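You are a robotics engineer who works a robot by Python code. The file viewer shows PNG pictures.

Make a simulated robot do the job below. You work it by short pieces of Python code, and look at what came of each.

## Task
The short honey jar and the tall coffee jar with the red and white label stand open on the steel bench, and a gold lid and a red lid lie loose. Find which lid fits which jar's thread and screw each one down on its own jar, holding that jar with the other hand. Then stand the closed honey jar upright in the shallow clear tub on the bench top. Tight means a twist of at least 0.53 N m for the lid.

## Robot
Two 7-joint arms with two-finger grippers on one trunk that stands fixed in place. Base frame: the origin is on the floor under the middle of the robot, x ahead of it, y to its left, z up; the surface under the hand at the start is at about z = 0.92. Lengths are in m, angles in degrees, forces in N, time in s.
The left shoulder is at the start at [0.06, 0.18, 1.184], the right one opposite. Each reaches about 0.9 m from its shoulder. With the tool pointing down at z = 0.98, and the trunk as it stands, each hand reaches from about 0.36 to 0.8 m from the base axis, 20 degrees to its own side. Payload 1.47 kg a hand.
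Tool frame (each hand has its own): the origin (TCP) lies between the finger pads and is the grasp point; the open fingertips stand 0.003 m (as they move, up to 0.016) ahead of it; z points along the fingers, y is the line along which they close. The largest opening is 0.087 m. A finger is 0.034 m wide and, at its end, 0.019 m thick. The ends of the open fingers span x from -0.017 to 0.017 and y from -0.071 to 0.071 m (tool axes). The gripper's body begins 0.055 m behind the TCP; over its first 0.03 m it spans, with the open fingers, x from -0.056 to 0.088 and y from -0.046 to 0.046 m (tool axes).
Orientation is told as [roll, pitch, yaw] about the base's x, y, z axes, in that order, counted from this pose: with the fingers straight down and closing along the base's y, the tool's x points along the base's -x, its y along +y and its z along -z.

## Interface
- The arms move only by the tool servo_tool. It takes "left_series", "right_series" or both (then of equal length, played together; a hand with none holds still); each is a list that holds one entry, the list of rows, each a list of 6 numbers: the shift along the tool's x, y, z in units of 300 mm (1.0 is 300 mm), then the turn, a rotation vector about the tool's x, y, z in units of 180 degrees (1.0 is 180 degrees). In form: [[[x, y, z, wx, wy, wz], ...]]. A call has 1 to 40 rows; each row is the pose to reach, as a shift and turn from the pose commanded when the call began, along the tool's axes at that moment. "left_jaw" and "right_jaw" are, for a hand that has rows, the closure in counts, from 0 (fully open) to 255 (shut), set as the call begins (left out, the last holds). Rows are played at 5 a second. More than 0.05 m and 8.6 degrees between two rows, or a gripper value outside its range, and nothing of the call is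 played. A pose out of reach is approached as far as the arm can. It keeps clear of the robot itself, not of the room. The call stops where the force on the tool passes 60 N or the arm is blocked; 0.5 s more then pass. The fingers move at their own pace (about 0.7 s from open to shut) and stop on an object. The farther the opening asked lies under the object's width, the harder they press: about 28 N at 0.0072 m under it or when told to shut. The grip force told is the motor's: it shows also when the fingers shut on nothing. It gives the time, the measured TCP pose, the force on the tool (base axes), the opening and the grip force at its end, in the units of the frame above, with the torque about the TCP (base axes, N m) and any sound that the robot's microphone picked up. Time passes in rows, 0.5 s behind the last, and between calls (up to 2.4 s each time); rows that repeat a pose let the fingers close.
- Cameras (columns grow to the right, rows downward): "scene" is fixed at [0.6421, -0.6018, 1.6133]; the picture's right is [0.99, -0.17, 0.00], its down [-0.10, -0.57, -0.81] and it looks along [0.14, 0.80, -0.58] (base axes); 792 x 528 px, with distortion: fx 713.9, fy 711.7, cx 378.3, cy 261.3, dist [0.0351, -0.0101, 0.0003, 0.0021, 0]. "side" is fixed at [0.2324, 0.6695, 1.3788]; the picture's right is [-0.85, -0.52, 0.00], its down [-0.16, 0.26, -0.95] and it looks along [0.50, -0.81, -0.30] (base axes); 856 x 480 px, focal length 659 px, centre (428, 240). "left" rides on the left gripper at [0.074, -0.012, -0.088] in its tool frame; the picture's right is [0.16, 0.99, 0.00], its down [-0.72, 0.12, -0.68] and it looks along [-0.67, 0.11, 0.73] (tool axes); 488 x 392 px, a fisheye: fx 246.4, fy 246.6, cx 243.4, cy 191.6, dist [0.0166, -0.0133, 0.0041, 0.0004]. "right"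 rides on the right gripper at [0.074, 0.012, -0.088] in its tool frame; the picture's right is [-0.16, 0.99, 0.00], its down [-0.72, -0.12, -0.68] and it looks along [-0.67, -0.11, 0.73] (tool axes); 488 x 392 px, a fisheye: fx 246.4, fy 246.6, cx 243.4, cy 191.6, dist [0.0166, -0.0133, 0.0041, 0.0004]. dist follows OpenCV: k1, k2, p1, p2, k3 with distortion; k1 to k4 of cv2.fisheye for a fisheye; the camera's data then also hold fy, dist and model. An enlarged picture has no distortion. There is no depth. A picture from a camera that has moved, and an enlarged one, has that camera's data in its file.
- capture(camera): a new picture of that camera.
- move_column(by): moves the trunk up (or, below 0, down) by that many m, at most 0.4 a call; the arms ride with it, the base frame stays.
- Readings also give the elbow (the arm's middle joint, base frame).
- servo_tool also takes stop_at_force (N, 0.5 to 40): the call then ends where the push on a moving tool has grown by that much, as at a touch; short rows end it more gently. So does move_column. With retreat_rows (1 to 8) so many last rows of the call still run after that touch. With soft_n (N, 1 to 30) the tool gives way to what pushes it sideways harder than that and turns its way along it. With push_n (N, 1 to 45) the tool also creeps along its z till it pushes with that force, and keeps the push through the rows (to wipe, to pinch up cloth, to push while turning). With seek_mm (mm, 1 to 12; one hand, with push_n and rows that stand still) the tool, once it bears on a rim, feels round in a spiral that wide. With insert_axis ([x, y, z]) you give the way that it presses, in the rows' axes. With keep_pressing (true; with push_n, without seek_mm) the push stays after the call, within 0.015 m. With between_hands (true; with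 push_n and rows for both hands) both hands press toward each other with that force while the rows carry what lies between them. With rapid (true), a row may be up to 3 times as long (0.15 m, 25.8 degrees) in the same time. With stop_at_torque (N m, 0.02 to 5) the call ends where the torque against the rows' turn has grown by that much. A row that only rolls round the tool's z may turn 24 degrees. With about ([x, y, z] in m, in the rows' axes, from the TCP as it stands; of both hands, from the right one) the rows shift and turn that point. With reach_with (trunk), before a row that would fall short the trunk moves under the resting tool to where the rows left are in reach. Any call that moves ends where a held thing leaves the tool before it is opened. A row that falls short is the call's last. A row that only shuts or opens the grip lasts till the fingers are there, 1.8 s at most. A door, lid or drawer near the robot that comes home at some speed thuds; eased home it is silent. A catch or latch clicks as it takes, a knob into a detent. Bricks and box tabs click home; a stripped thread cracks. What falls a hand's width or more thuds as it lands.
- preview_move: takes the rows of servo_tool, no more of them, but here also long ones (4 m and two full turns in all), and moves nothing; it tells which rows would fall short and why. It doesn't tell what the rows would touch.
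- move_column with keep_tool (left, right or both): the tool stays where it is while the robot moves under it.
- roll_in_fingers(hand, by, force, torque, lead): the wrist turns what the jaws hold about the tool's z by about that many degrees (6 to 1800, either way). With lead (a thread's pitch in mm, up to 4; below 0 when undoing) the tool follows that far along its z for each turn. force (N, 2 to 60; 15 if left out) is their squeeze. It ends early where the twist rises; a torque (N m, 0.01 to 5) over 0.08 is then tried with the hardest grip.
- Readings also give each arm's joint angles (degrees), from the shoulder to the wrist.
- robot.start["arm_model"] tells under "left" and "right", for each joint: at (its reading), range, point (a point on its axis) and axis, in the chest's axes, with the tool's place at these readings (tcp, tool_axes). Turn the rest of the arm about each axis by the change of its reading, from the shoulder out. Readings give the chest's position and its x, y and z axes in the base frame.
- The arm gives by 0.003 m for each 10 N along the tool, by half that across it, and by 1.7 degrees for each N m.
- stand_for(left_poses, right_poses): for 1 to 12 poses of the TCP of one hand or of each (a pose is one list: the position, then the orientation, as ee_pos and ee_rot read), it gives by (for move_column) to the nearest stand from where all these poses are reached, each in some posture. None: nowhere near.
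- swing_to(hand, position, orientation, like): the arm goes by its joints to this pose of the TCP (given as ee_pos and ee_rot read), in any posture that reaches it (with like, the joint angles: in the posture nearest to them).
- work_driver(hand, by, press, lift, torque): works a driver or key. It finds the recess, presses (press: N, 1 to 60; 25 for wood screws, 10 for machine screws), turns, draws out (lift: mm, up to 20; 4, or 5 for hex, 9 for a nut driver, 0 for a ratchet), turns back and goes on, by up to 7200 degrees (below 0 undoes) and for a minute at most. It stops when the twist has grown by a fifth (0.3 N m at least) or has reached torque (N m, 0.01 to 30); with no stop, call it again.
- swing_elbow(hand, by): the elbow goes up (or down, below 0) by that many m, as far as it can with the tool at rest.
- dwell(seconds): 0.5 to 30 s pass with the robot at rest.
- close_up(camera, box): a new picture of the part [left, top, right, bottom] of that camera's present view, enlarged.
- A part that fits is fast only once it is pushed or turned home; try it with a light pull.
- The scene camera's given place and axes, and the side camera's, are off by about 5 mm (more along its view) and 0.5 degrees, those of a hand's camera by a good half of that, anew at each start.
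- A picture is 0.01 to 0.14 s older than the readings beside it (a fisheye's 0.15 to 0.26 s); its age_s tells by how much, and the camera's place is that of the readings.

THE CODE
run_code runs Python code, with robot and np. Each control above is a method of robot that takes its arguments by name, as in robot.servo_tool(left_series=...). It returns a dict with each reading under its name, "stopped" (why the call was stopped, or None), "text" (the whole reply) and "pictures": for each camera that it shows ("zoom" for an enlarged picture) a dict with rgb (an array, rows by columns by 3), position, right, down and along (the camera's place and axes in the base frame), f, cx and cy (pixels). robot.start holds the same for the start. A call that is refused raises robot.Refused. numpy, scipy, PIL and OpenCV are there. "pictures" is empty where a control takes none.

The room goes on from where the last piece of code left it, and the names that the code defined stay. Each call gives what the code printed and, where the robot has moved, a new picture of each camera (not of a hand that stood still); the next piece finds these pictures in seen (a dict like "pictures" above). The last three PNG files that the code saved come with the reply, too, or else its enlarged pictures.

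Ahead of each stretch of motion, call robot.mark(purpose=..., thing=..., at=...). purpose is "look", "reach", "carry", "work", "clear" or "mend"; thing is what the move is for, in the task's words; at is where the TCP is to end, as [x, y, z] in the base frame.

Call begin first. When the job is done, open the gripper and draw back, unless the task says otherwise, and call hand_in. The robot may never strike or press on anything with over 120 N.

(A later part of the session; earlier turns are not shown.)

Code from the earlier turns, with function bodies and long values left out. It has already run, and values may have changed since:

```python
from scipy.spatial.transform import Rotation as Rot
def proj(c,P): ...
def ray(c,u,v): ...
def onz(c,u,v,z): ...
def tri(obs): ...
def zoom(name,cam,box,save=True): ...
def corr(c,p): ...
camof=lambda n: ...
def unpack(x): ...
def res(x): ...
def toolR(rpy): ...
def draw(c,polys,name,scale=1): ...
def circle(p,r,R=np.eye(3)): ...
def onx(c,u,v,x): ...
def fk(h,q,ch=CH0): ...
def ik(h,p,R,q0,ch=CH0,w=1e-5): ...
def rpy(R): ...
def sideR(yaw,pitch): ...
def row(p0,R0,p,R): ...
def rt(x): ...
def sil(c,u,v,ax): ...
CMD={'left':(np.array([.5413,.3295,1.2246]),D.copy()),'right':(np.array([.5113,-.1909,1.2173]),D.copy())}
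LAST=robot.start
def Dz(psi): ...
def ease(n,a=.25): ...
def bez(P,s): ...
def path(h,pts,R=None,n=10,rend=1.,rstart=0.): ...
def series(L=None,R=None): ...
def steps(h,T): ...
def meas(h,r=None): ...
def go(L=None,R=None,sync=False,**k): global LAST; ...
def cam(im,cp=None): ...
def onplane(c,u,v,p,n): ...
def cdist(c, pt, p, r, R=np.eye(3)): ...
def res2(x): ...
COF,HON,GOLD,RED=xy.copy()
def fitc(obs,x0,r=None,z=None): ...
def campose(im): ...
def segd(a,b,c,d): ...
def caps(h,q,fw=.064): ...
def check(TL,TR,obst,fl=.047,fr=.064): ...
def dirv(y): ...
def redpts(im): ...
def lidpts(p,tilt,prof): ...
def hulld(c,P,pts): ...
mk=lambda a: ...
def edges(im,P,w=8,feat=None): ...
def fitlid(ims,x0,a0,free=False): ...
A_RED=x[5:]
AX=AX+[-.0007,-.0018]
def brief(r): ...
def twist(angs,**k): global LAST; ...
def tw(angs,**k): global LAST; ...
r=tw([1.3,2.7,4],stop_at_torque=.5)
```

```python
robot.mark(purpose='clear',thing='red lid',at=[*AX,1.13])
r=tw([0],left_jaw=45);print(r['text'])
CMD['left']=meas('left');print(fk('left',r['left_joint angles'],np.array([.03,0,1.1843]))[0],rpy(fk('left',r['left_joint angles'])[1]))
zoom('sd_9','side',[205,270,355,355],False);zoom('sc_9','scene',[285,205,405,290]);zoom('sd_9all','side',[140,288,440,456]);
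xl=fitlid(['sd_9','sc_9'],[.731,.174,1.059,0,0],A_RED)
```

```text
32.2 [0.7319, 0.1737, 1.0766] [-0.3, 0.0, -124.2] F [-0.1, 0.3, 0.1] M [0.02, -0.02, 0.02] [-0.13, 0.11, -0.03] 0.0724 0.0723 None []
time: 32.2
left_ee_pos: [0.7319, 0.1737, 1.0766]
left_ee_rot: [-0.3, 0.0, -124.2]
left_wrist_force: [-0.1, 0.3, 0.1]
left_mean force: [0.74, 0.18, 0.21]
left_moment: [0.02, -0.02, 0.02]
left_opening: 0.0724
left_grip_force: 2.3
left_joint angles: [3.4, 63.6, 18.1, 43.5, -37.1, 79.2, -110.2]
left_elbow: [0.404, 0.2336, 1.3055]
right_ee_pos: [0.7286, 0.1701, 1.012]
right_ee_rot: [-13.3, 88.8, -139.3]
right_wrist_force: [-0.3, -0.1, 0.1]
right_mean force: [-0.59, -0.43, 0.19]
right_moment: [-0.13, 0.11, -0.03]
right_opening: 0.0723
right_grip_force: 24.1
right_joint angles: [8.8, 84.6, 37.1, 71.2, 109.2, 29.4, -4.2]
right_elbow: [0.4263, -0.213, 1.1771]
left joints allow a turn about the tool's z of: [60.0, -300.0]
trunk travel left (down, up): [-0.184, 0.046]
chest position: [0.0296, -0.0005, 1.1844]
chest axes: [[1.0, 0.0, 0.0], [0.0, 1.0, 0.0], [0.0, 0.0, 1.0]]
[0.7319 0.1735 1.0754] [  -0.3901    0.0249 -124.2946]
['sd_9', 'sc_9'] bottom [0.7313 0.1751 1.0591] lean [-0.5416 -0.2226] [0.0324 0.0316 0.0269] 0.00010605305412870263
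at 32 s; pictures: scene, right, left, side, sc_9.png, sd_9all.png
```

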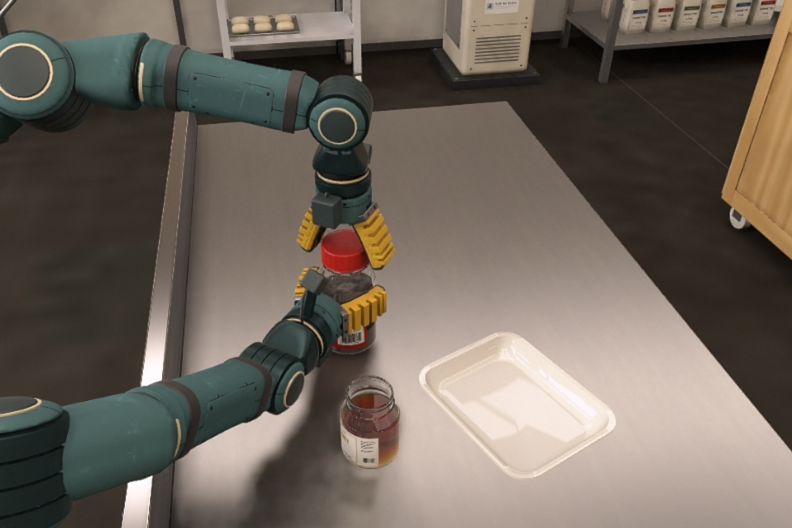

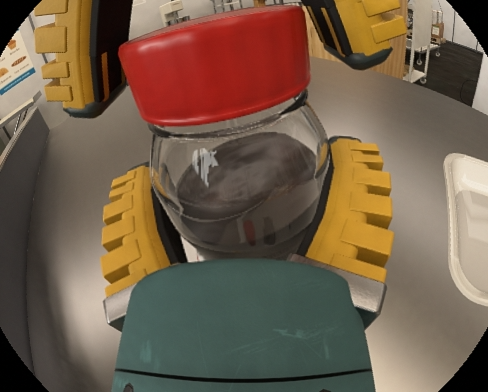

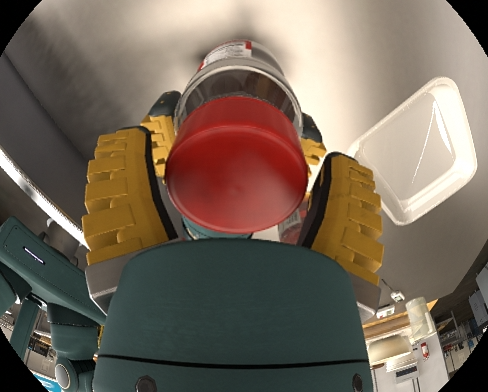

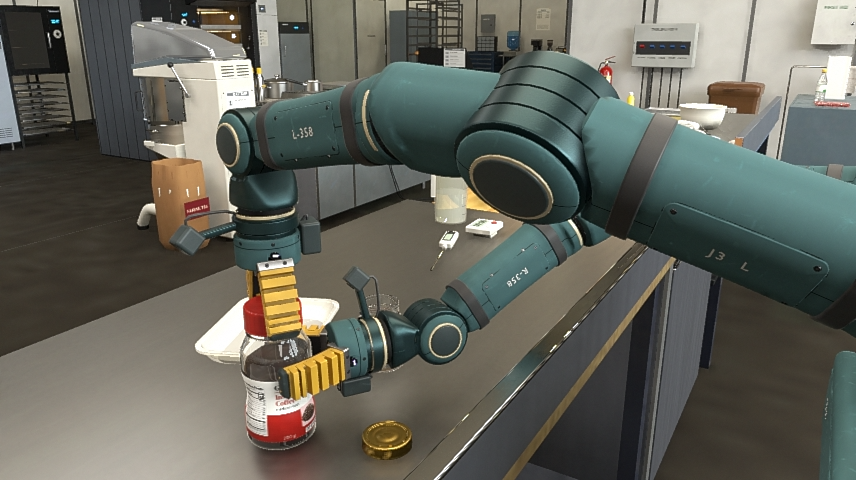

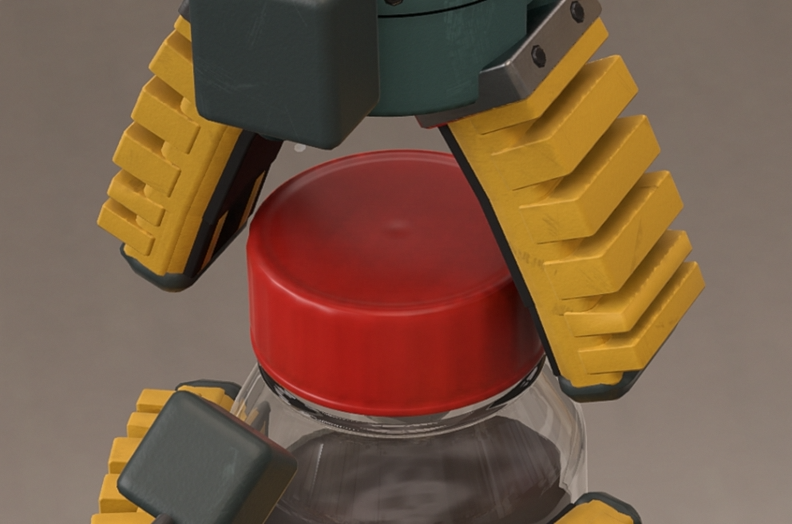

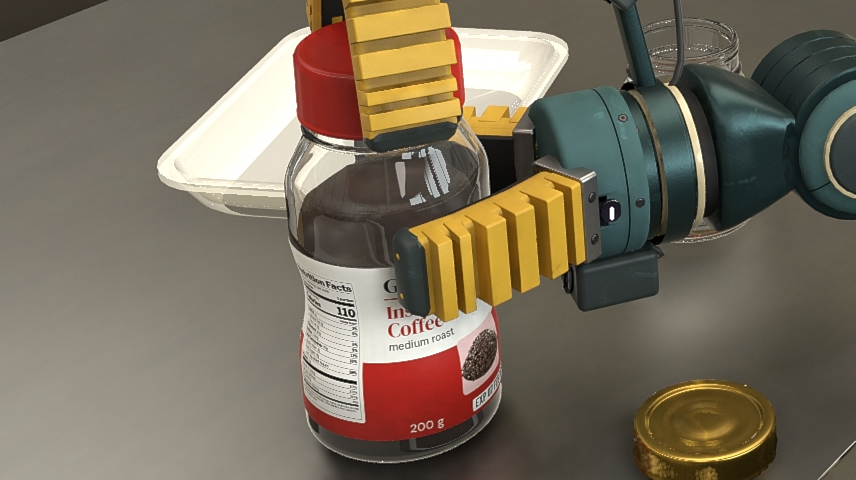

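```python
COF2=np.array([.7318,.1752])
CMD['left']=(np.array([.7319,.1738,1.0762]),toolR([-.15,0,-124.2]))
def series(L=None,R=None):
    a={}
    for h,T in(('left',L),('right',R)):
        if T is None: continue
        rows=[];prev=np.zeros(3)
        for p,r in T:
            w=row(*CMD[h],p,r);v=np.array(w[3:]);n=np.linalg.norm(v)
            if n>1e-6:
                v2=v-2*v/n
                if np.linalg.norm(v2-prev)<np.linalg.norm(v-prev): v=v2
            prev=v;rows.append([float(t) for t in list(w[:3])+list(v)])
        a[h+'_series']=[rows]
    return a
YH=72;RH=sideR(YH,2);preH=HON-.062*dirv(YH)
n=27;p0=CMD['left'][0]
s=ease(n,.15);P=bez([p0,(*p0[:2],1.19),(.66,.19,1.21),(.60,.15,1.16),(*GOLD,1.08),(*GOLD,.965)],s)
u=np.r_[0,0,ease(19,.25),np.ones(n-21)]
TL=[(P[i],toolR([-.15*(1-u[i]),0,-124.2+264.2*u[i]])) for i in range(n)]
pr0=CMD['right'][0]
TR=[CMD['right']]*4+path('right',[(*(pr0[:2]-.11*dirv(55)),1.03),(.655,.04,1.15),(.68,-.05,1.17),(*(preH-.035*dirv(YH)),1.15),(*preH,1.0)],RH,n=n-4,rstart=.2,rend=.85)
print(steps('left',TL),steps('right',TR));pv=robot.preview_move(**series(TL,TR))['text'];print(pv)
check(TL,TR,[(COF2,1.088,.04),(HON,1.016,.035)],fl=.053)
for (a,_),(b,_) in zip(TL,TR): print(a,b)
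```

```text
(np.float64(0.01510820587223873), np.float64(16.99266997260335)) (np.float64(0.02265953788645309), np.float64(1.3919852899425502))
every row is in reach
0 arms 34 L [ -6. 144. 183.] R [-0. 41. 29.] [  9.  84.  37.  71. 107.  30.  -2.] 0.0 0.0
1 arms 42 L [ -2. 148. 185.] R [-0. 41. 29.] [  9.  84.  37.  71. 107.  30.  -2.] 0.0 0.0
2 arms 54 L [  4. 156. 187.] R [-0. 41. 29.] [  9.  84.  37.  71. 107.  30.  -2.] 0.0 0.0
3 arms 61 L [ 11. 170. 189.] R [-0. 41. 29.] [  9.  84.  37.  71. 107.  30.  -2.] 0.0 0.0
4 arms 58 L [ 20. 187. 190.] R [ 1. 42. 29.] [  9.  84.  37.  72. 107.  30.  -3.] 0.0 0.0
5 arms 57 L [ 29. 204. 192.] R [ 6. 43. 29.] [ 10.  83.  37.  74. 108.  30.  -4.] 0.0 0.0
6 arms 58 L [ 38. 202. 196.] R [14. 43. 29.] [ 12.  81.  37.  78. 110.  31.  -6.] 0.0 0.0
7 arms 60 L [ 47. 200. 200.] R [23. 44. 30.] [ 14.  79.  37.  82. 111.  31.  -8.] 0.0 0.0
8 arms 61 L [ 57. 197. 202.] R [35. 45. 32.] [ 16.  76.  37.  86. 112.  32.  -9.] 0.0 0.0
9 arms 63 L [ 66. 191. 202.] R [48. 42. 37.] [ 18.  73.  37.  90. 112.  32.  -9.] 0.0 0.0
10 arms 69 L [ 76. 184. 200.] R [62. 41. 45.] [ 20.  70.  38.  92. 108.  32.  -4.] 0.0 0.0
11 arms 54 L [ 75. 175. 175.] R [76. 44. 55.] [ 22.  67.  38.  94. 104.  32.   1.] 0.0 0.0
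12 arms 43 L [ 64. 167. 151.] R [92. 50. 66.] [23. 64. 38. 95. 98. 32.  7.] 0.0 0.0
13 arms 47 L [ 50. 161. 130.] R [109.  59.  78.] [24. 61. 37. 95. 93. 33. 14.] 0.0 0.0
14 arms 62 L [ 36. 159. 111.] R [127.  68.  91.] [24. 58. 35. 95. 87. 36. 21.] 0.0 0.0
15 arms 44 L [ 23. 160.  95.] R [145.  78. 102.] [25. 56. 33. 94. 82. 39. 28.] 0.0 0.0
16 arms 43 L [ 15. 164.  82.] R [163.  87. 111.] [25. 54. 31. 92. 77. 42. 34.] 0.0 0.0
17 arms 63 L [ 15. 158.  73.] R [180.  92. 116.] [25. 54. 29. 89. 73. 46. 38.] 0.0 0.0
18 arms 89 L [ 20. 145.  68.] R [194.  92. 115.] [26. 55. 27. 86. 69. 50. 42.] 0.0 0.0
19 arms 110 L [ 26. 134.  65.] R [203.  86. 107.] [26. 57. 25. 82. 66. 54. 44.] 0.0 0.0
20 arms 121 L [ 29. 123.  61.] R [208.  76.  95.] [26. 60. 23. 78. 64. 57. 45.] 0.0 0.0
21 arms 125 L [ 29. 111.  59.] R [210.  64.  83.] [25. 64. 22. 74. 62. 59. 46.] 0.0 0.0
22 arms 125 L [ 29. 100.  59.] R [209.  53.  69.] [25. 66. 22. 72. 61. 60. 45.] 0.0 0.0
23 arms 124 L [29. 91. 59.] R [207.  46.  57.] [25. 69. 21. 70. 61. 60. 44.] 0.0 0.0
24 arms 122 L [29. 84. 59.] R [204.  41.  47.] [25. 71. 21. 68. 61. 60. 44.] 0.0 0.0
25 arms 120 L [29. 80. 59.] R [202.  38.  41.] [25. 72. 21. 67. 61. 60. 43.] 0.0 0.0
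26 arms 120 L [29. 78. 59.] R [202.  38.  40.] [25. 72. 21. 67. 61. 60. 43.] 0.0 0.0
[0.7319 0.1738 1.0791] [0.7277 0.1694 1.012 ]
[0.7316 0.1739 1.0874] [0.7277 0.1694 1.012 ]
[0.7305 0.1741 1.0998] [0.7277 0.1694 1.012 ]
[0.7281 0.1744 1.1142] [0.7277 0.1694 1.012 ]
[0.724  0.1749 1.1287] [0.726  0.1669 1.0125]
[0.7178 0.1754 1.1425] [0.721  0.1596 1.0145]
[0.7092 0.1756 1.1549] [0.7134 0.1483 1.0187]
[0.6979 0.1752 1.1648] [0.7045 0.1339 1.026 ]
[0.6841 0.1738 1.1706] [0.6955 0.1178 1.0366]
[0.6694 0.171  1.1711] [0.6876 0.1011 1.0496]
[0.6556 0.1672 1.1664] [0.6815 0.0845 1.0638]
[0.6439 0.1629 1.1579] [0.6771 0.0678 1.0784]
[0.6345 0.1584 1.147 ] [0.6742 0.0506 1.0929]
[0.6271 0.1541 1.1345] [0.673  0.0326 1.1066]
[0.6215 0.15   1.1211] [0.6734 0.0135 1.1188]
[0.6173 0.1464 1.1071] [ 0.6754 -0.0069  1.1284]
[0.6142 0.1431 1.0927] [ 0.679  -0.0285  1.134 ]
[0.612  0.1402 1.078 ] [ 0.6842 -0.0505  1.1333]
[0.6106 0.1378 1.0632] [ 0.6903 -0.0702  1.1243]
[0.6097 0.1358 1.0482] [ 0.6961 -0.0842  1.1078]
[0.6092 0.1341 1.0332] [ 0.7008 -0.092   1.0871]
[0.6091 0.1329 1.0182] [ 0.7044 -0.0949  1.0651]
[0.6091 0.132  1.0031] [ 0.707  -0.0947  1.044 ]
[0.6092 0.1314 0.9884] [ 0.7089 -0.0927  1.0257]
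[0.6093 0.1311 0.9761] [ 0.7101 -0.0904  1.0117]
[0.6093 0.1311 0.9679] [ 0.7107 -0.0886  1.003 ]
[0.6093 0.131  0.965 ] [ 0.711 -0.088  1.   ]
at 32 s; pictures: scene, side
```

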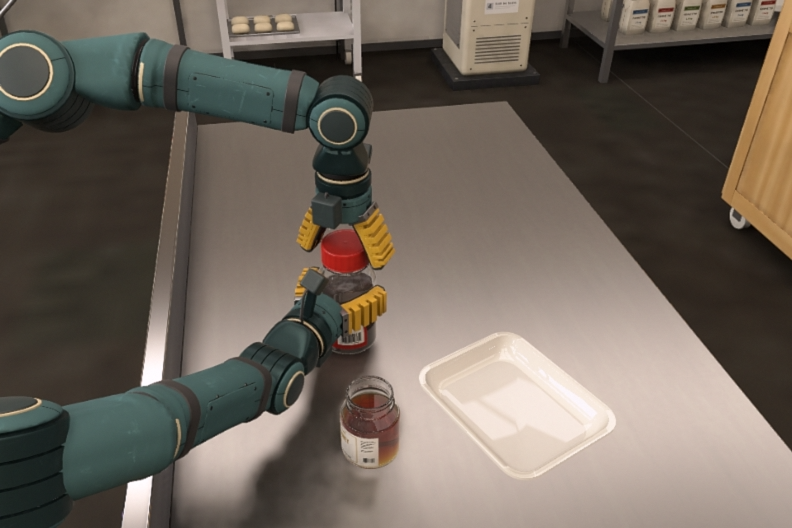

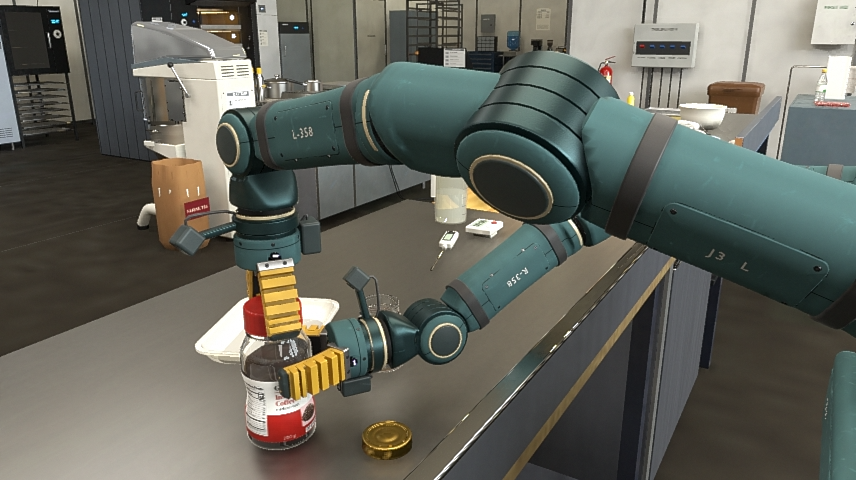

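```python
robot.mark(purpose='reach',thing='gold lid and honey jar',at=[*GOLD,.965])
try: r=go(TL,TR,right_jaw=0)
except robot.Refused as e: print('refused',e)
zoom('l_10','left',[110,40,380,280]);zoom('r_10','right',[110,20,380,270]);zoom('sd_10','side',[290,345,510,475]);
```

```text
refused row 5 steps farther than a row can; nothing moved
at 32 s; pictures: scene, side, l_10.png, r_10.png, sd_10.png
```

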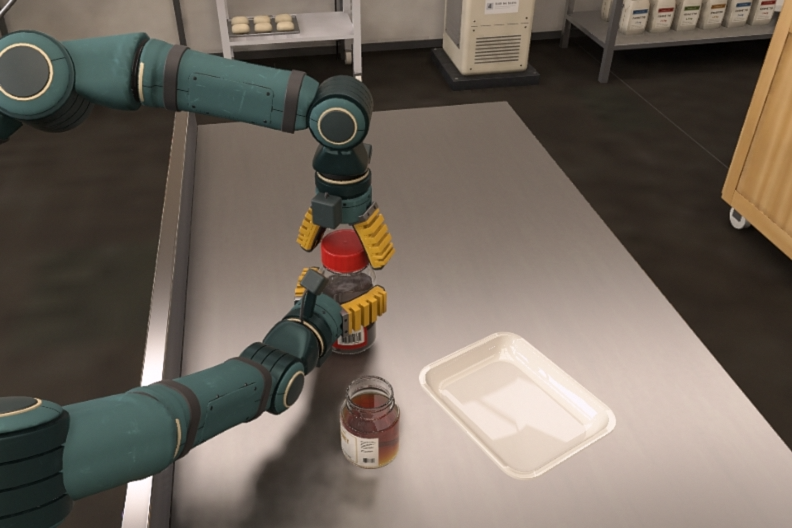

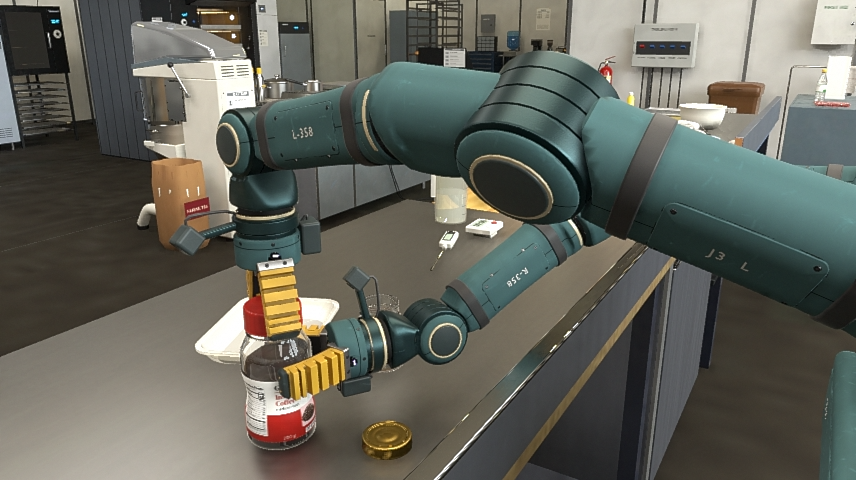

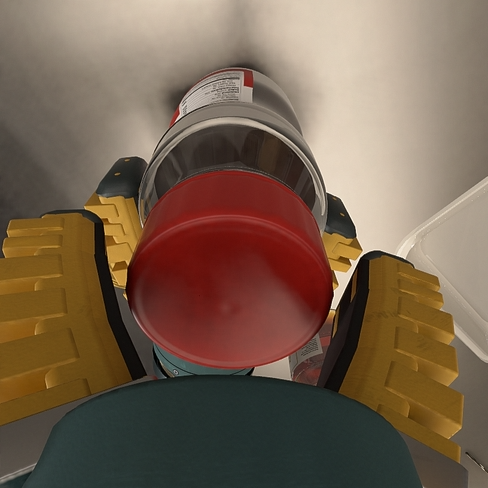

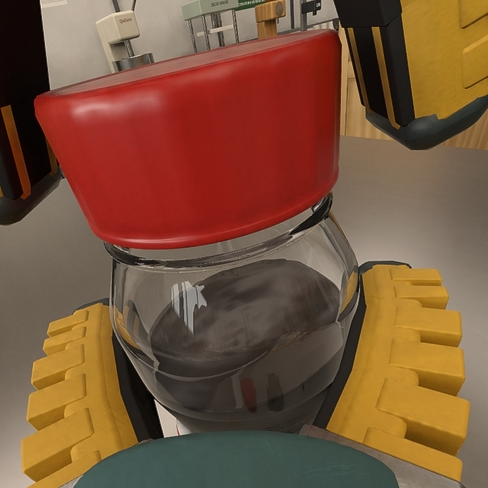

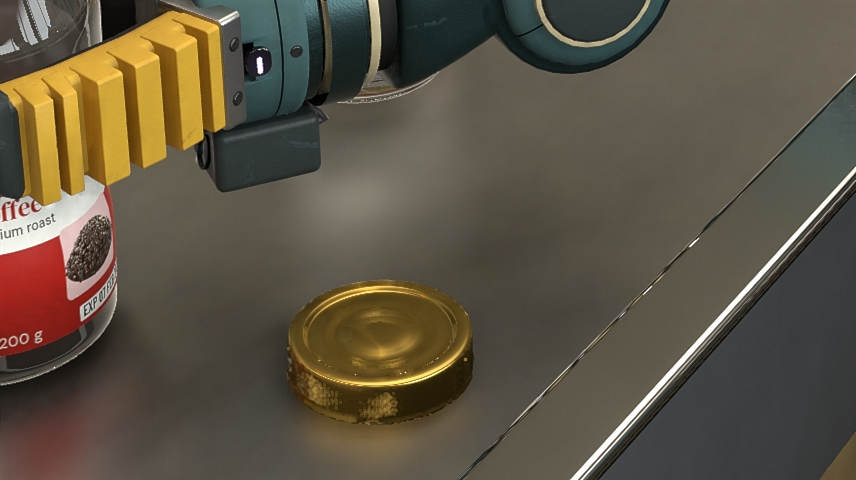

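```python
n=35;p0=CMD['left'][0]
s=ease(n,.12);P=bez([p0,(*p0[:2],1.18),(.65,.19,1.19),(.595,.15,1.15),(*GOLD,1.08),(*GOLD,.965)],s)
u=np.r_[ease(33,.06),np.ones(n-33)]
TL=[(P[i],toolR([-.15*(1-u[i]),0,-124.2+262.2*u[i]])) for i in range(n)]
TR=[CMD['right']]*5+path('right',[(*(pr0[:2]-.11*dirv(55)),1.03),(.655,.04,1.15),(.68,-.05,1.17),(*(preH-.035*dirv(YH)),1.15),(*preH,1.0)],RH,n=26,rstart=.2,rend=.85);TR+=[TR[-1]]*(n-len(TR))
print(steps('left',TL),steps('right',TR));pv=robot.preview_move(**series(TL,TR))['text'];print(pv)
check(TL,TR,[(COF2,1.088,.04),(HON,1.016,.035)],fl=.053)
```

```text
(np.float64(0.010819170575219654), np.float64(8.30772862393167)) (np.float64(0.0200460110345081), np.float64(1.2313716026414938))
every row is in reach
0 arms 33 L [ -6. 147. 181.] R [-0. 41. 29.] [  9.  84.  37.  71. 107.  30.  -2.] 0.0 0.0
1 arms 38 L [ -3. 155. 179.] R [-0. 41. 29.] [  9.  84.  37.  71. 107.  30.  -2.] 0.0 0.0
2 arms 46 L [  0. 166. 180.] R [-0. 41. 29.] [  9.  84.  37.  71. 107.  30.  -2.] 0.0 0.0
3 arms 45 L [  5. 177. 181.] R [-0. 41. 29.] [  9.  84.  37.  71. 107.  30.  -2.] 0.0 0.0
4 arms 39 L [  9. 188. 183.] R [-0. 41. 29.] [  9.  84.  37.  71. 107.  30.  -2.] 0.0 0.0
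5 arms 38 L [ 15. 188. 186.] R [ 1. 42. 29.] [  9.  84.  37.  72. 107.  30.  -3.] 0.0 0.0
6 arms 40 L [ 21. 189. 188.] R [ 5. 43. 29.] [ 10.  83.  37.  74. 108.  30.  -4.] 0.0 0.0
7 arms 45 L [ 26. 190. 190.] R [11. 43. 29.] [ 11.  82.  37.  76. 109.  30.  -5.] 0.0 0.0
8 arms 50 L [ 32. 191. 192.] R [19. 43. 30.] [ 13.  80.  37.  80. 111.  31.  -7.] 0.0 0.0
9 arms 56 L [ 39. 191. 192.] R [28. 44. 31.] [ 15.  78.  37.  84. 112.  32.  -8.] 0.0 0.0
10 arms 61 L [ 45. 191. 191.] R [39. 46. 33.] [ 17.  75.  37.  87. 113.  32.  -9.] 0.0 0.0
11 arms 67 L [ 51. 190. 189.] R [51. 42. 38.] [ 18.  72.  37.  90. 112.  32.  -8.] 0.0 0.0
12 arms 61 L [ 56. 187. 186.] R [63. 41. 45.] [ 20.  70.  38.  93. 108.  32.  -4.] 0.0 0.0
13 arms 47 L [ 62. 182. 182.] R [76. 44. 54.] [ 22.  67.  38.  94. 104.  31.   1.] 0.0 0.0
14 arms 35 L [ 68. 177. 177.] R [90. 49. 64.] [23. 64. 38. 95. 99. 32.  6.] 0.0 0.0
15 arms 28 L [ 73. 170. 169.] R [104.  56.  75.] [24. 62. 37. 95. 94. 33. 12.] 0.0 0.0
16 arms 30 L [ 77. 163. 153.] R [120.  65.  86.] [24. 59. 36. 95. 89. 35. 19.] 0.0 0.0
17 arms 42 L [ 71. 156. 138.] R [136.  73.  97.] [25. 57. 34. 95. 85. 37. 25.] 0.0 0.0
18 arms 60 L [ 65. 149. 123.] R [152.  82. 106.] [25. 55. 33. 93. 80. 40. 30.] 0.0 0.0
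19 arms 83 L [ 58. 142. 109.] R [168.  89. 113.] [25. 54. 31. 91. 76. 43. 35.] 0.0 0.0
20 arms 106 L [ 51. 136.  96.] R [183.  93. 116.] [25. 54. 29. 89. 72. 47. 39.] 0.0 0.0
21 arms 113 L [ 44. 132.  84.] R [195.  92. 114.] [26. 55. 27. 85. 69. 50. 42.] 0.0 0.0
22 arms 117 L [ 37. 128.  72.] R [203.  87. 107.] [26. 57. 25. 82. 66. 53. 44.] 0.0 0.0
23 arms 119 L [ 31. 127.  62.] R [207.  78.  98.] [26. 60. 24. 79. 64. 56. 45.] 0.0 0.0
24 arms 121 L [ 27. 127.  54.] R [210.  68.  86.] [26. 63. 23. 75. 62. 58. 45.] 0.0 0.0
25 arms 121 L [ 23. 128.  47.] R [210.  58.  74.] [25. 65. 22. 73. 61. 59. 45.] 0.0 0.0
26 arms 121 L [ 19. 131.  43.] R [208.  49.  63.] [25. 68. 22. 71. 61. 60. 45.] 0.0 0.0
27 arms 120 L [ 18. 122.  41.] R [206.  44.  53.] [25. 70. 21. 69. 61. 60. 44.] 0.0 0.0
28 arms 120 L [ 17. 109.  43.] R [204.  40.  45.] [25. 71. 21. 68. 61. 60. 44.] 0.0 0.0
29 arms 120 L [19. 98. 47.] R [202.  38.  41.] [25. 72. 21. 67. 60. 60. 43.] 0.0 0.0
30 arms 120 L [22. 90. 51.] R [202.  38.  39.] [25. 72. 21. 67. 60. 60. 43.] 0.0 0.0
31 arms 121 L [25. 85. 56.] R [202.  38.  39.] [25. 72. 21. 67. 60. 60. 43.] 0.0 0.0
32 arms 121 L [27. 81. 58.] R [202.  38.  39.] [25. 72. 21. 67. 60. 60. 43.] 0.0 0.0
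33 arms 118 L [27. 78. 58.] R [202.  38.  39.] [25. 72. 21. 67. 60. 60. 43.] 0.0 0.0
34 arms 118 L [27. 77. 58.] R [202.  38.  39.] [25. 72. 21. 67. 60. 60. 43.] 0.0 0.0
at 32 s; pictures: scene, side
```

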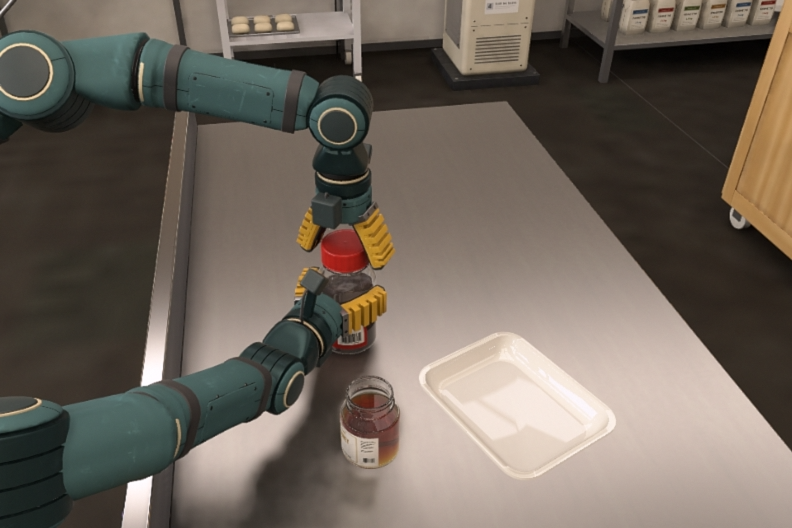

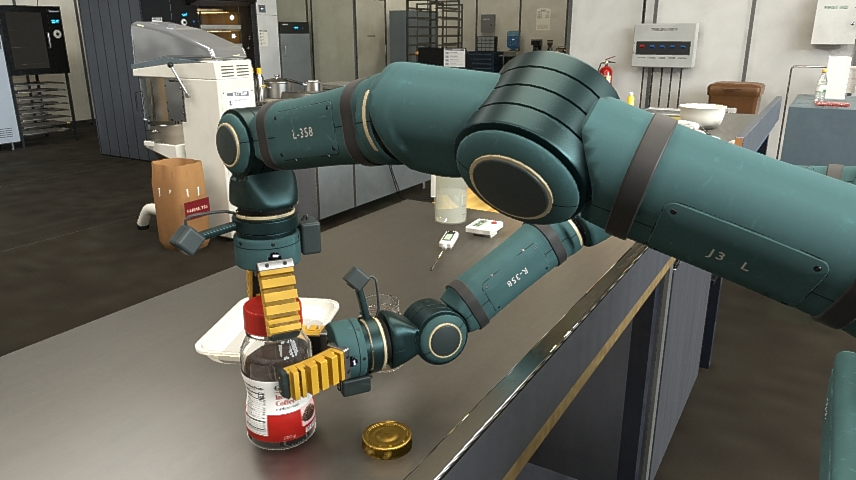

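```python
TR=[CMD['right']]*5+path('right',[(*(pr0[:2]-.11*dirv(55)),1.03),(.655,.04,1.15),(.68,-.05,1.17),(*(preH-.04*dirv(YH)),1.15),(*(preH-.008*dirv(YH)),1.022)],RH,n=26,rstart=.2,rend=.85);TR+=[TR[-1]]*(n-len(TR))
robot.mark(purpose='reach',thing='gold lid and honey jar',at=[*GOLD,.965])
r=go(TL,TR,right_jaw=0)
zoom('l_10','left',[110,40,380,280]);zoom('r_10','right',[110,60,380,290]);zoom('sd_10','side',[290,345,510,475]);
```

```text
cmd left [0.6093 0.131  0.965 ] [  0.   0. 138.]
cmd right [ 0.7085 -0.0956  1.022 ] [   0.   88. -108.]
time: 39.5
left_ee_pos: [0.6056, 0.1346, 0.9647]
left_ee_rot: [0.2, -0.3, 134.8]
left_wrist_force: [-0.1, 0.3, 0.0]
left_moment: [0.0, 0.01, -0.03]
left_opening: 0.0724
left_grip_force: 2.5
left_joint angles: [-25.1, 56.7, -32.8, 89.9, 10.7, 41.0, 131.7]
left_elbow: [0.3599, 0.1261, 1.3889]
right_ee_pos: [0.7068, -0.0939, 1.0222]
right_ee_rot: [-12.0, 88.1, -120.9]
right_wrist_force: [-0.8, -0.3, 0.5]
right_moment: [0.01, 0.0, -0.03]
right_opening: 0.0869
right_grip_force: 0.1
right_joint angles: [27.3, 69.0, 23.8, 71.8, 60.1, 57.7, 43.3]
right_elbow: [0.3801, -0.351, 1.2249]
left joints allow a turn about the tool's z of: [350.0, -70.0]
right joints allow a turn about the tool's z of: [130.0, -280.0]
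trunk travel left (down, up): [-0.184, 0.046]
chest position: [0.0299, -0.0007, 1.1845]
chest axes: [[1.0, 0.0, 0.0001], [0.0, 1.0, 0.0], [-0.0001, 0.0, 1.0]]
at 40 s; pictures: scene, right, left, side, l_10.png, r_10.png, sd_10.png
```

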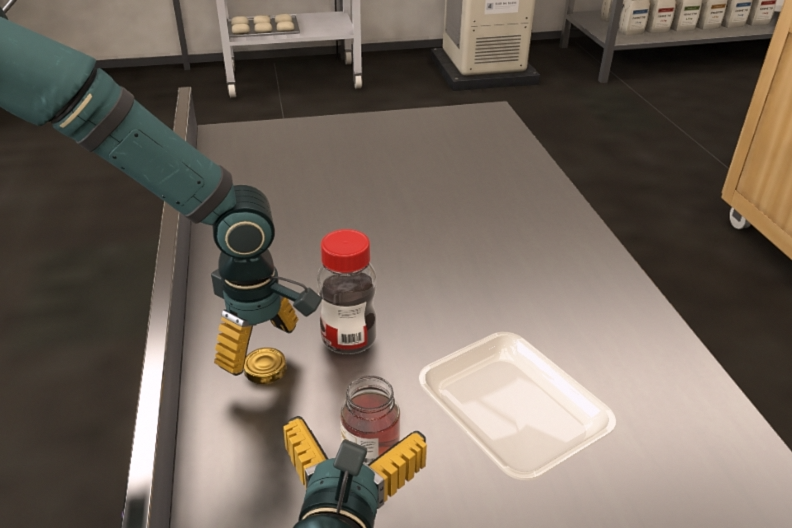

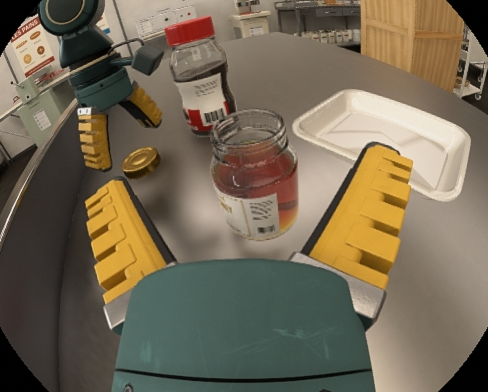

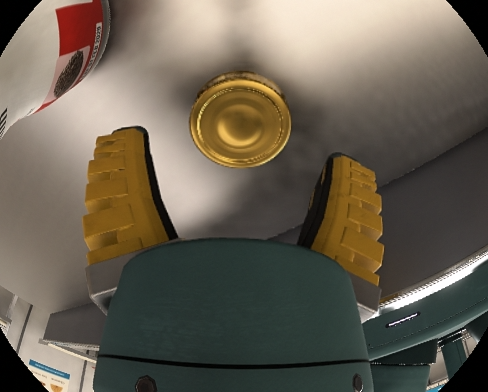

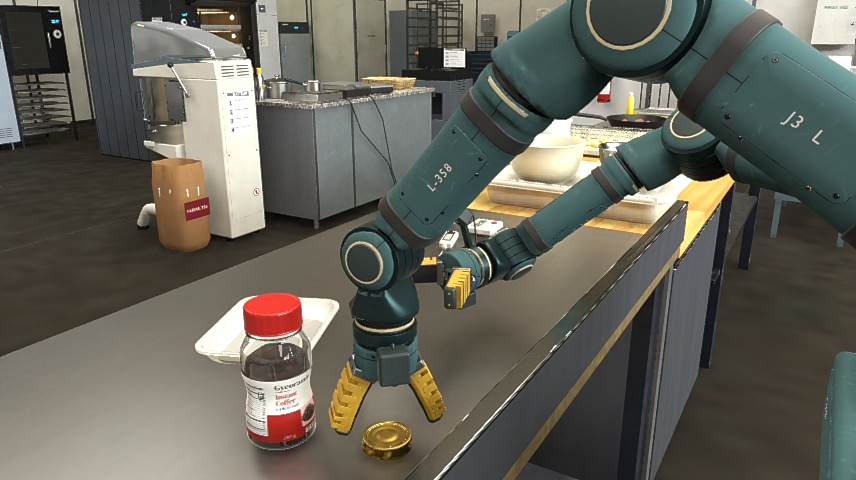

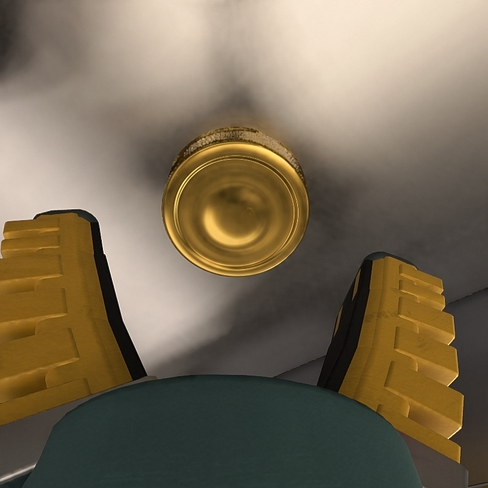

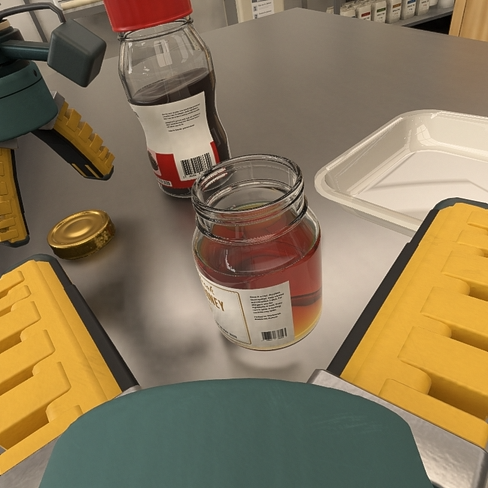

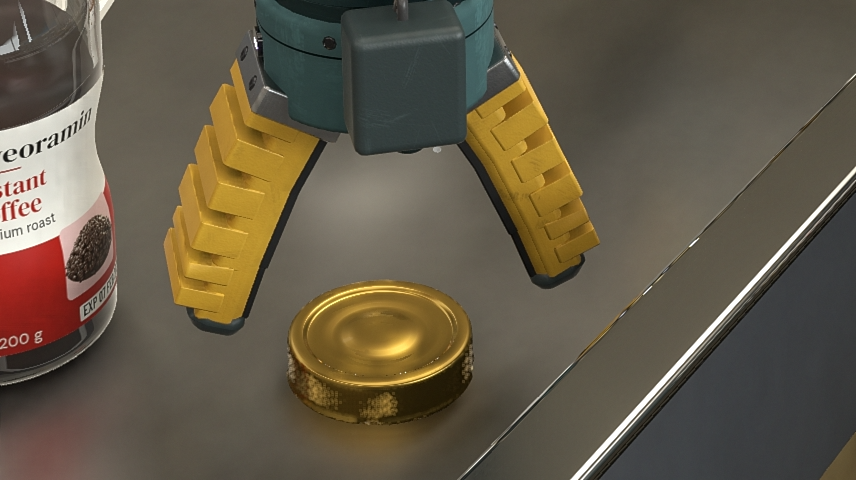

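```python
CHN=np.array([.03,0,1.1843])
def poses(h,im=None):
    r=LAST;a,Ra=meas(h);b,Rb,_=fk(h,r[h+'_joint angles'],CHN);L=[(a,Ra),(b,Rb)]
    if im:L.append(campose(im))
    for p,R in L: print(h,p,rpy(R) if h=='left' else (np.degrees([np.arctan2(R[1,2],R[0,2]),-np.arcsin(R[2,2]),np.arcsin(R[2,1])])))
    return np.mean([p for p,_ in L],0),Rot.from_matrix([R for _,R in L]).mean().as_matrix()
PL=poses('left','l_10');PR=poses('right','r_10')
x,e=fitc({'l_10':[(162,207),(310,207),(236,276),(185,257),(287,257)]},[*GOLD,.931,.0288],r=.0288);print(x,e,campose('l_10')[1].T@(x[:3]-campose('l_10')[0]))
x,e=fitc({'l_10':[(162,207),(310,207),(236,276),(185,257),(287,257)]},[*GOLD,.932,.0288],z=.932);print(x,e)
x,e=fitc({'r_10':[(192,193),(303,177),(255,154),(245,214)]},[*HON,1.015,.027],r=.0269);print(x,e,campose('r_10')[1].T@(x[:3]-campose('r_10')[0]))
c=cam('r_10');print([sil(c,*q,HON) for q in [(193,245),(321,235),(322,300)]])
zoom('sd_10r','side',[320,310,455,395]);zoom('sc_10r','scene',[200,270,320,350]);
```

```text
left [0.6056 0.1346 0.9647] [  0.2  -0.3 134.8]
left [0.6046 0.1348 0.964 ] [  0.3254  -0.3213 134.8368]
left [0.6053 0.1356 0.9637] [  0.2525  -0.2288 134.8489]
right [ 0.7068 -0.0939  1.0222] [71.1064  1.8585 -0.395 ]
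right [ 0.7055 -0.0944  1.022 ] [71.0576  1.7894 -0.3506]
right [ 0.7062 -0.0979  1.0208] [71.1182  1.6742 -0.4514]
[0.6105 0.1303 0.9306 0.0288] 5.250076329382053e-05 [ 0.0076 -0.0001  0.0332]
[0.6111 0.1299 0.932  0.0285] 5.186156713136919e-05
[ 0.73   -0.0321  1.0121  0.027 ] 0.00022702538897567668 [-0.0067  0.0013  0.0702]
[array([0.0339, 0.9835]), array([0.0359, 0.9754]), array([0.036 , 0.9229])]
at 40 s; pictures: sd_10r.png, sc_10r.png
```

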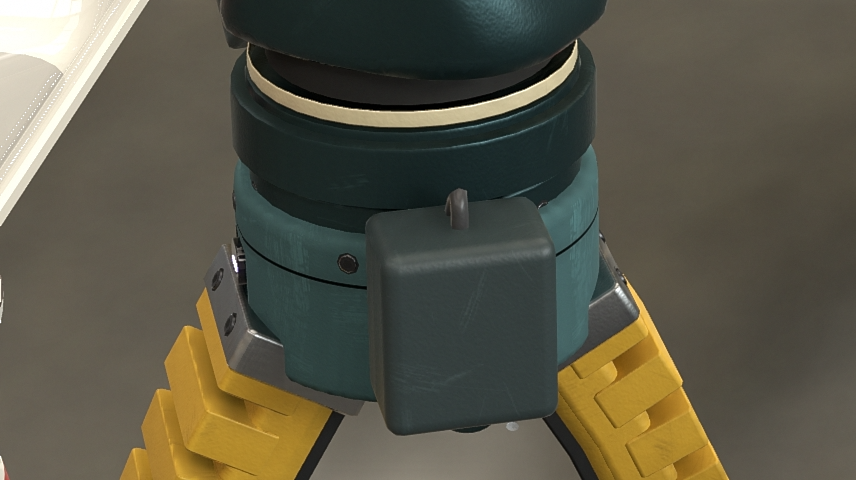

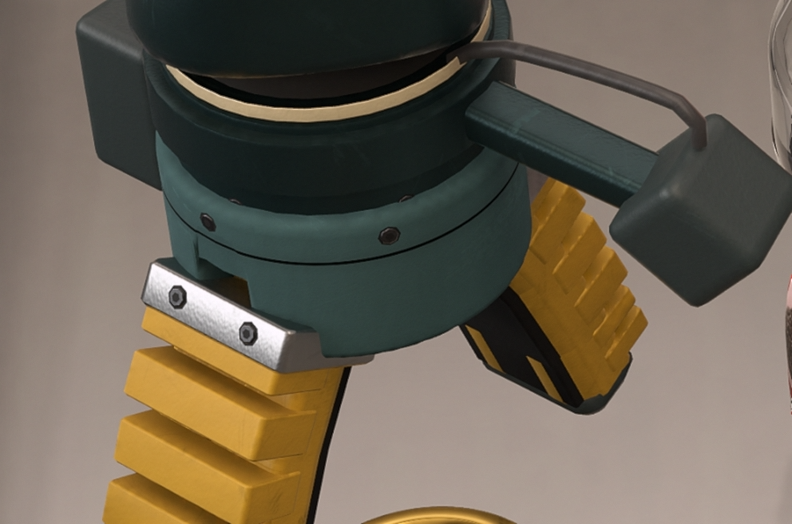

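```python
x,e=fitc({'sd_10r':[(238,232),(270,262),(320,280),(365,287),(558,255),(585,233),(598,210)],'sc_10r':[(165,192),(195,232),(250,256),(330,264),(410,250),(480,214),(518,165)]},[*GOLD,1.05,.035]);print(x,e)
tcp=x[:3]+PL[1][:,2]*.0845;print(tcp,PL[1].T@(np.array([*GOLD,.9318])-tcp))
# finger tip reach when closed on the red lid, and now
c=cam('sd_2');p=np.array([.6102,-.030,.9365]);R=Dz(120)
print([R.T@(onplane(c,*q,p-.014*R[:,0],R[:,0])-p) for q in [(275,347),(580,349),(209,318),(232,330)]])
c=cam('sd_6');p=np.array([.7286,.1722,1.0783]);R=Dz(140)
print([R.T@(onplane(c,*q,p-.014*R[:,0],R[:,0])-p) for q in [(215,338),(620,285),(123,308),(697,238)]])
```

```text
[0.605  0.1359 1.0483 0.0353] 0.00029858277229260295
[0.6045 0.1359 0.9638] [ 0.007  -0.0001  0.032 ]
[array([-0.014 , -0.0379,  0.0142]), array([-0.014 ,  0.0404,  0.0141]), array([-0.014 , -0.0548,  0.006 ]), array([-0.014 , -0.049 ,  0.0094])]
[array([-0.014 , -0.0393,  0.0135]), array([-0.014 ,  0.0394,  0.014 ]), array([-0.014 , -0.0557,  0.0047]), array([-0.014 ,  0.0553,  0.0061])]
at 40 s; pictures: none, as the robot has not moved
```

```python
CMD['left']=(np.array([.6045,.1358,.9642]),PL[1]);CMD['right']=(np.array([.7062,-.095,1.022]),PR[1])
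YH=71;RH=sideR(YH,2);g=HON-.003*dirv(YH)
TL=path('left',[(*GOLD,.955),(*GOLD,.9345)],Dz(140),n=8)
TR=path('right',[(*(HON-.055*dirv(YH)),.982),(*g,.979)],RH,n=8)
check(TL,TR,[(COF2,1.088,.04),(HON,1.016,.035)],fl=.053)
robot.mark(purpose='reach',thing='gold lid and honey jar',at=[*GOLD,.9345])
r=go(TL,TR,left_jaw=58)
zoom('l_11','left',[110,60,380,280]);zoom('r_11','right',[110,20,380,270]);zoom('sd_11','side',[300,380,480,478]);
```

```text
0 arms 116 L [29. 80. 52.] R [207.  44.  47.] [27. 70. 24. 71. 60. 58. 44.] 0.0 0.0
1 arms 112 L [28. 77. 54.] R [201.  38.  41.] [27. 71. 23. 69. 60. 58. 43.] 0.0 0.0
2 arms 106 L [28. 74. 55.] R [193.  32.  36.] [26. 73. 23. 68. 60. 58. 43.] 0.0 0.0
3 arms 98 L [28. 72. 57.] R [182.  25.  31.] [25. 75. 23. 66. 60. 57. 43.] 0.0 0.0
4 arms 88 L [28. 70. 58.] R [171.  19.  29.] [24. 76. 23. 65. 60. 57. 43.] 0.0 0.0
5 arms 77 L [28. 68. 58.] R [158.  12.  28.] [23. 77. 24. 63. 60. 56. 43.] 0.0 0.0
6 arms 67 L [29. 67. 59.] R [147.   5.  28.] [22. 78. 24. 62. 60. 55. 43.] 0.0 0.0
7 arms 62 L [29. 67. 59.] R [142.   2.  28.] [21. 79. 24. 62. 60. 55. 43.] 0.0 0.0
cmd left [0.6093 0.131  0.9345] [  0.   0. 140.]
cmd right [ 0.7291 -0.0319  0.979 ] [   0.   88. -109.]
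time: 41.5
left_ee_pos: [0.6106, 0.131, 0.9366]
left_ee_rot: [0.0, 0.0, 140.3]
left_wrist_force: [0.0, -0.2, 0.1]
left_moment: [0.01, 0.02, 0.01]
left_opening: 0.0683
left_grip_force: 2.9
left_joint angles: [-24.4, 60.5, -33.0, 88.2, 13.5, 38.9, 135.7]
left_elbow: [0.371, 0.1196, 1.3722]
right_ee_pos: [0.7283, -0.0303, 0.9785]
right_ee_rot: [5.9, 88.0, -102.8]
right_wrist_force: [-0.1, 0.5, -1.0]
right_moment: [-0.02, -0.03, 0.04]
right_opening: 0.0869
right_grip_force: 0.0
right_joint angles: [21.4, 78.8, 24.0, 62.0, 60.3, 54.9, 42.7]
right_elbow: [0.4071, -0.3036, 1.1763]
left joints allow a turn about the tool's z of: [360.0, -70.0]
right joints allow a turn about the tool's z of: [130.0, -270.0]
trunk travel left (down, up): [-0.184, 0.046]
chest position: [0.0299, -0.0007, 1.1845]
chest axes: [[1.0, 0.0, 0.0001], [0.0, 1.0, 0.0], [-0.0001, 0.0, 1.0]]
at 42 s; pictures: scene, right, left, side, l_11.png, r_11.png, sd_11.png
```

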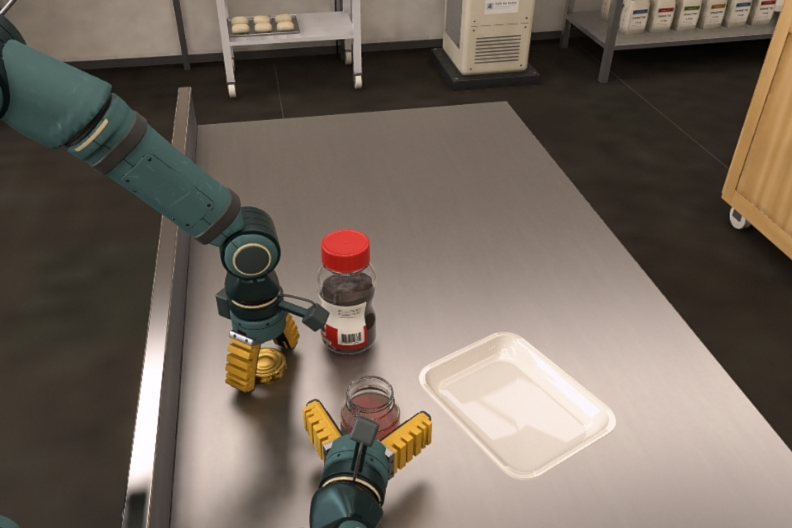

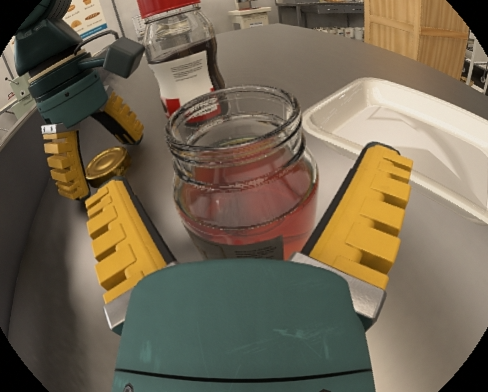

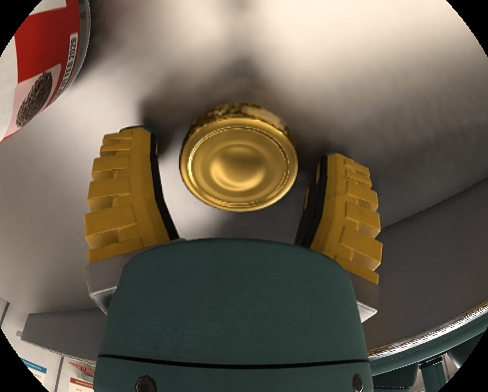

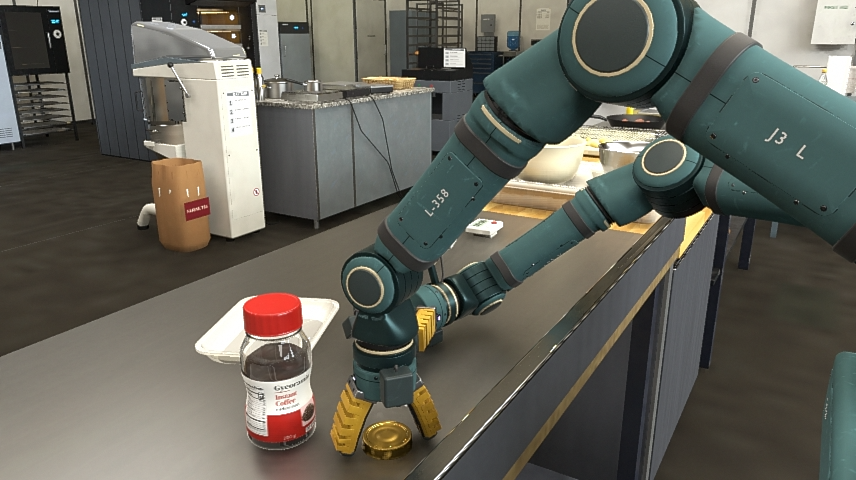

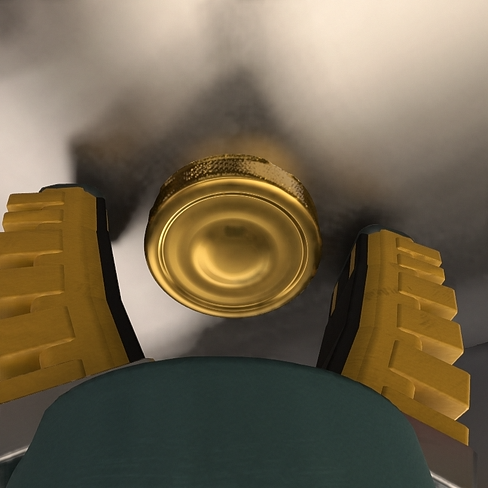

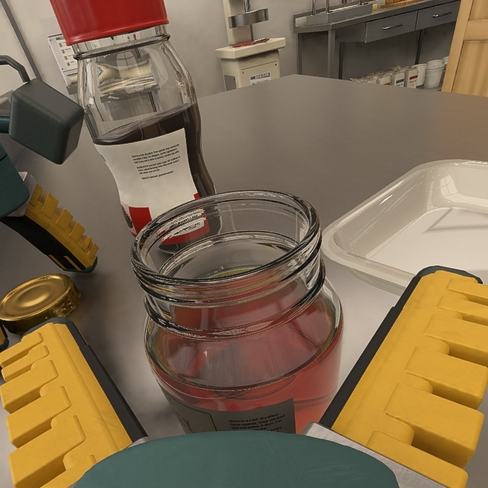

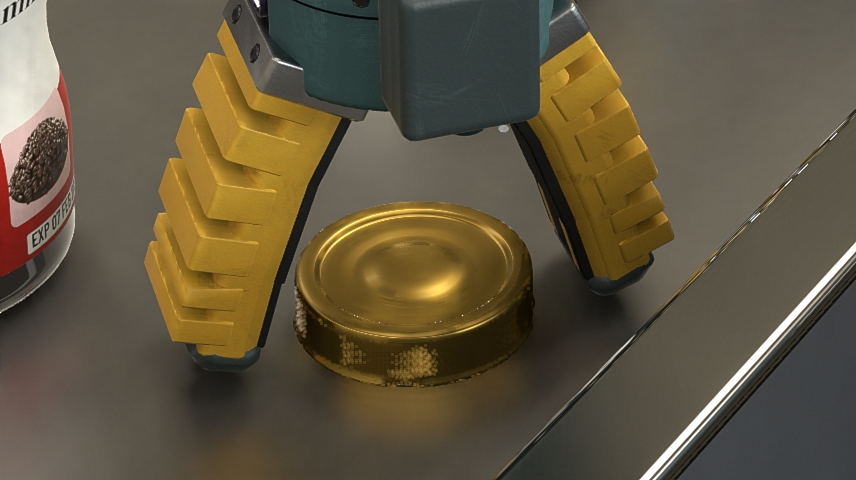

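```python
PL=poses('left','l_11');PR=poses('right','r_11')
def inhand(im,pts,r,x0):
    x,e=fitc({im:pts},[*x0,r],r=r);p,R=campose(im);print(im,x,round(e,5),'in tool',R.T@(x[:3]-p));return R.T@(x[:3]-p)
inhand('l_11',[(144,240),(321,250),(235,318),(175,297),(295,297)],.0288,[*GOLD,.931])
inhand('r_11',[(132,253),(320,222),(250,190),(225,288),(170,208),(295,258)],.0269,[*HON,1.014])
```

```text
left [0.6106 0.131  0.9366] [  0.    0.  140.3]
left [0.6102 0.1304 0.9366] [  0.0587   0.0307 140.3618]
left [0.6101 0.1311 0.9373] [  0.0538   0.0824 140.3676]
right [ 0.7283 -0.0303  0.9785] [71.2964  1.9894  0.2055]
right [ 0.7284 -0.0308  0.978 ] [71.1204  2.1183  0.206 ]
right [ 0.7301 -0.0329  0.9784] [71.1158  1.9381  0.238 ]
l_11 [0.61   0.1309 0.9342 0.0288] 0.0006 in tool [0.0001 0.0001 0.0031]
r_11 [ 0.7311 -0.0305  1.0149  0.0269] 0.00078 in tool [0.0366 0.0003 0.0014]
at 42 s; pictures: none, as the robot has not moved
```

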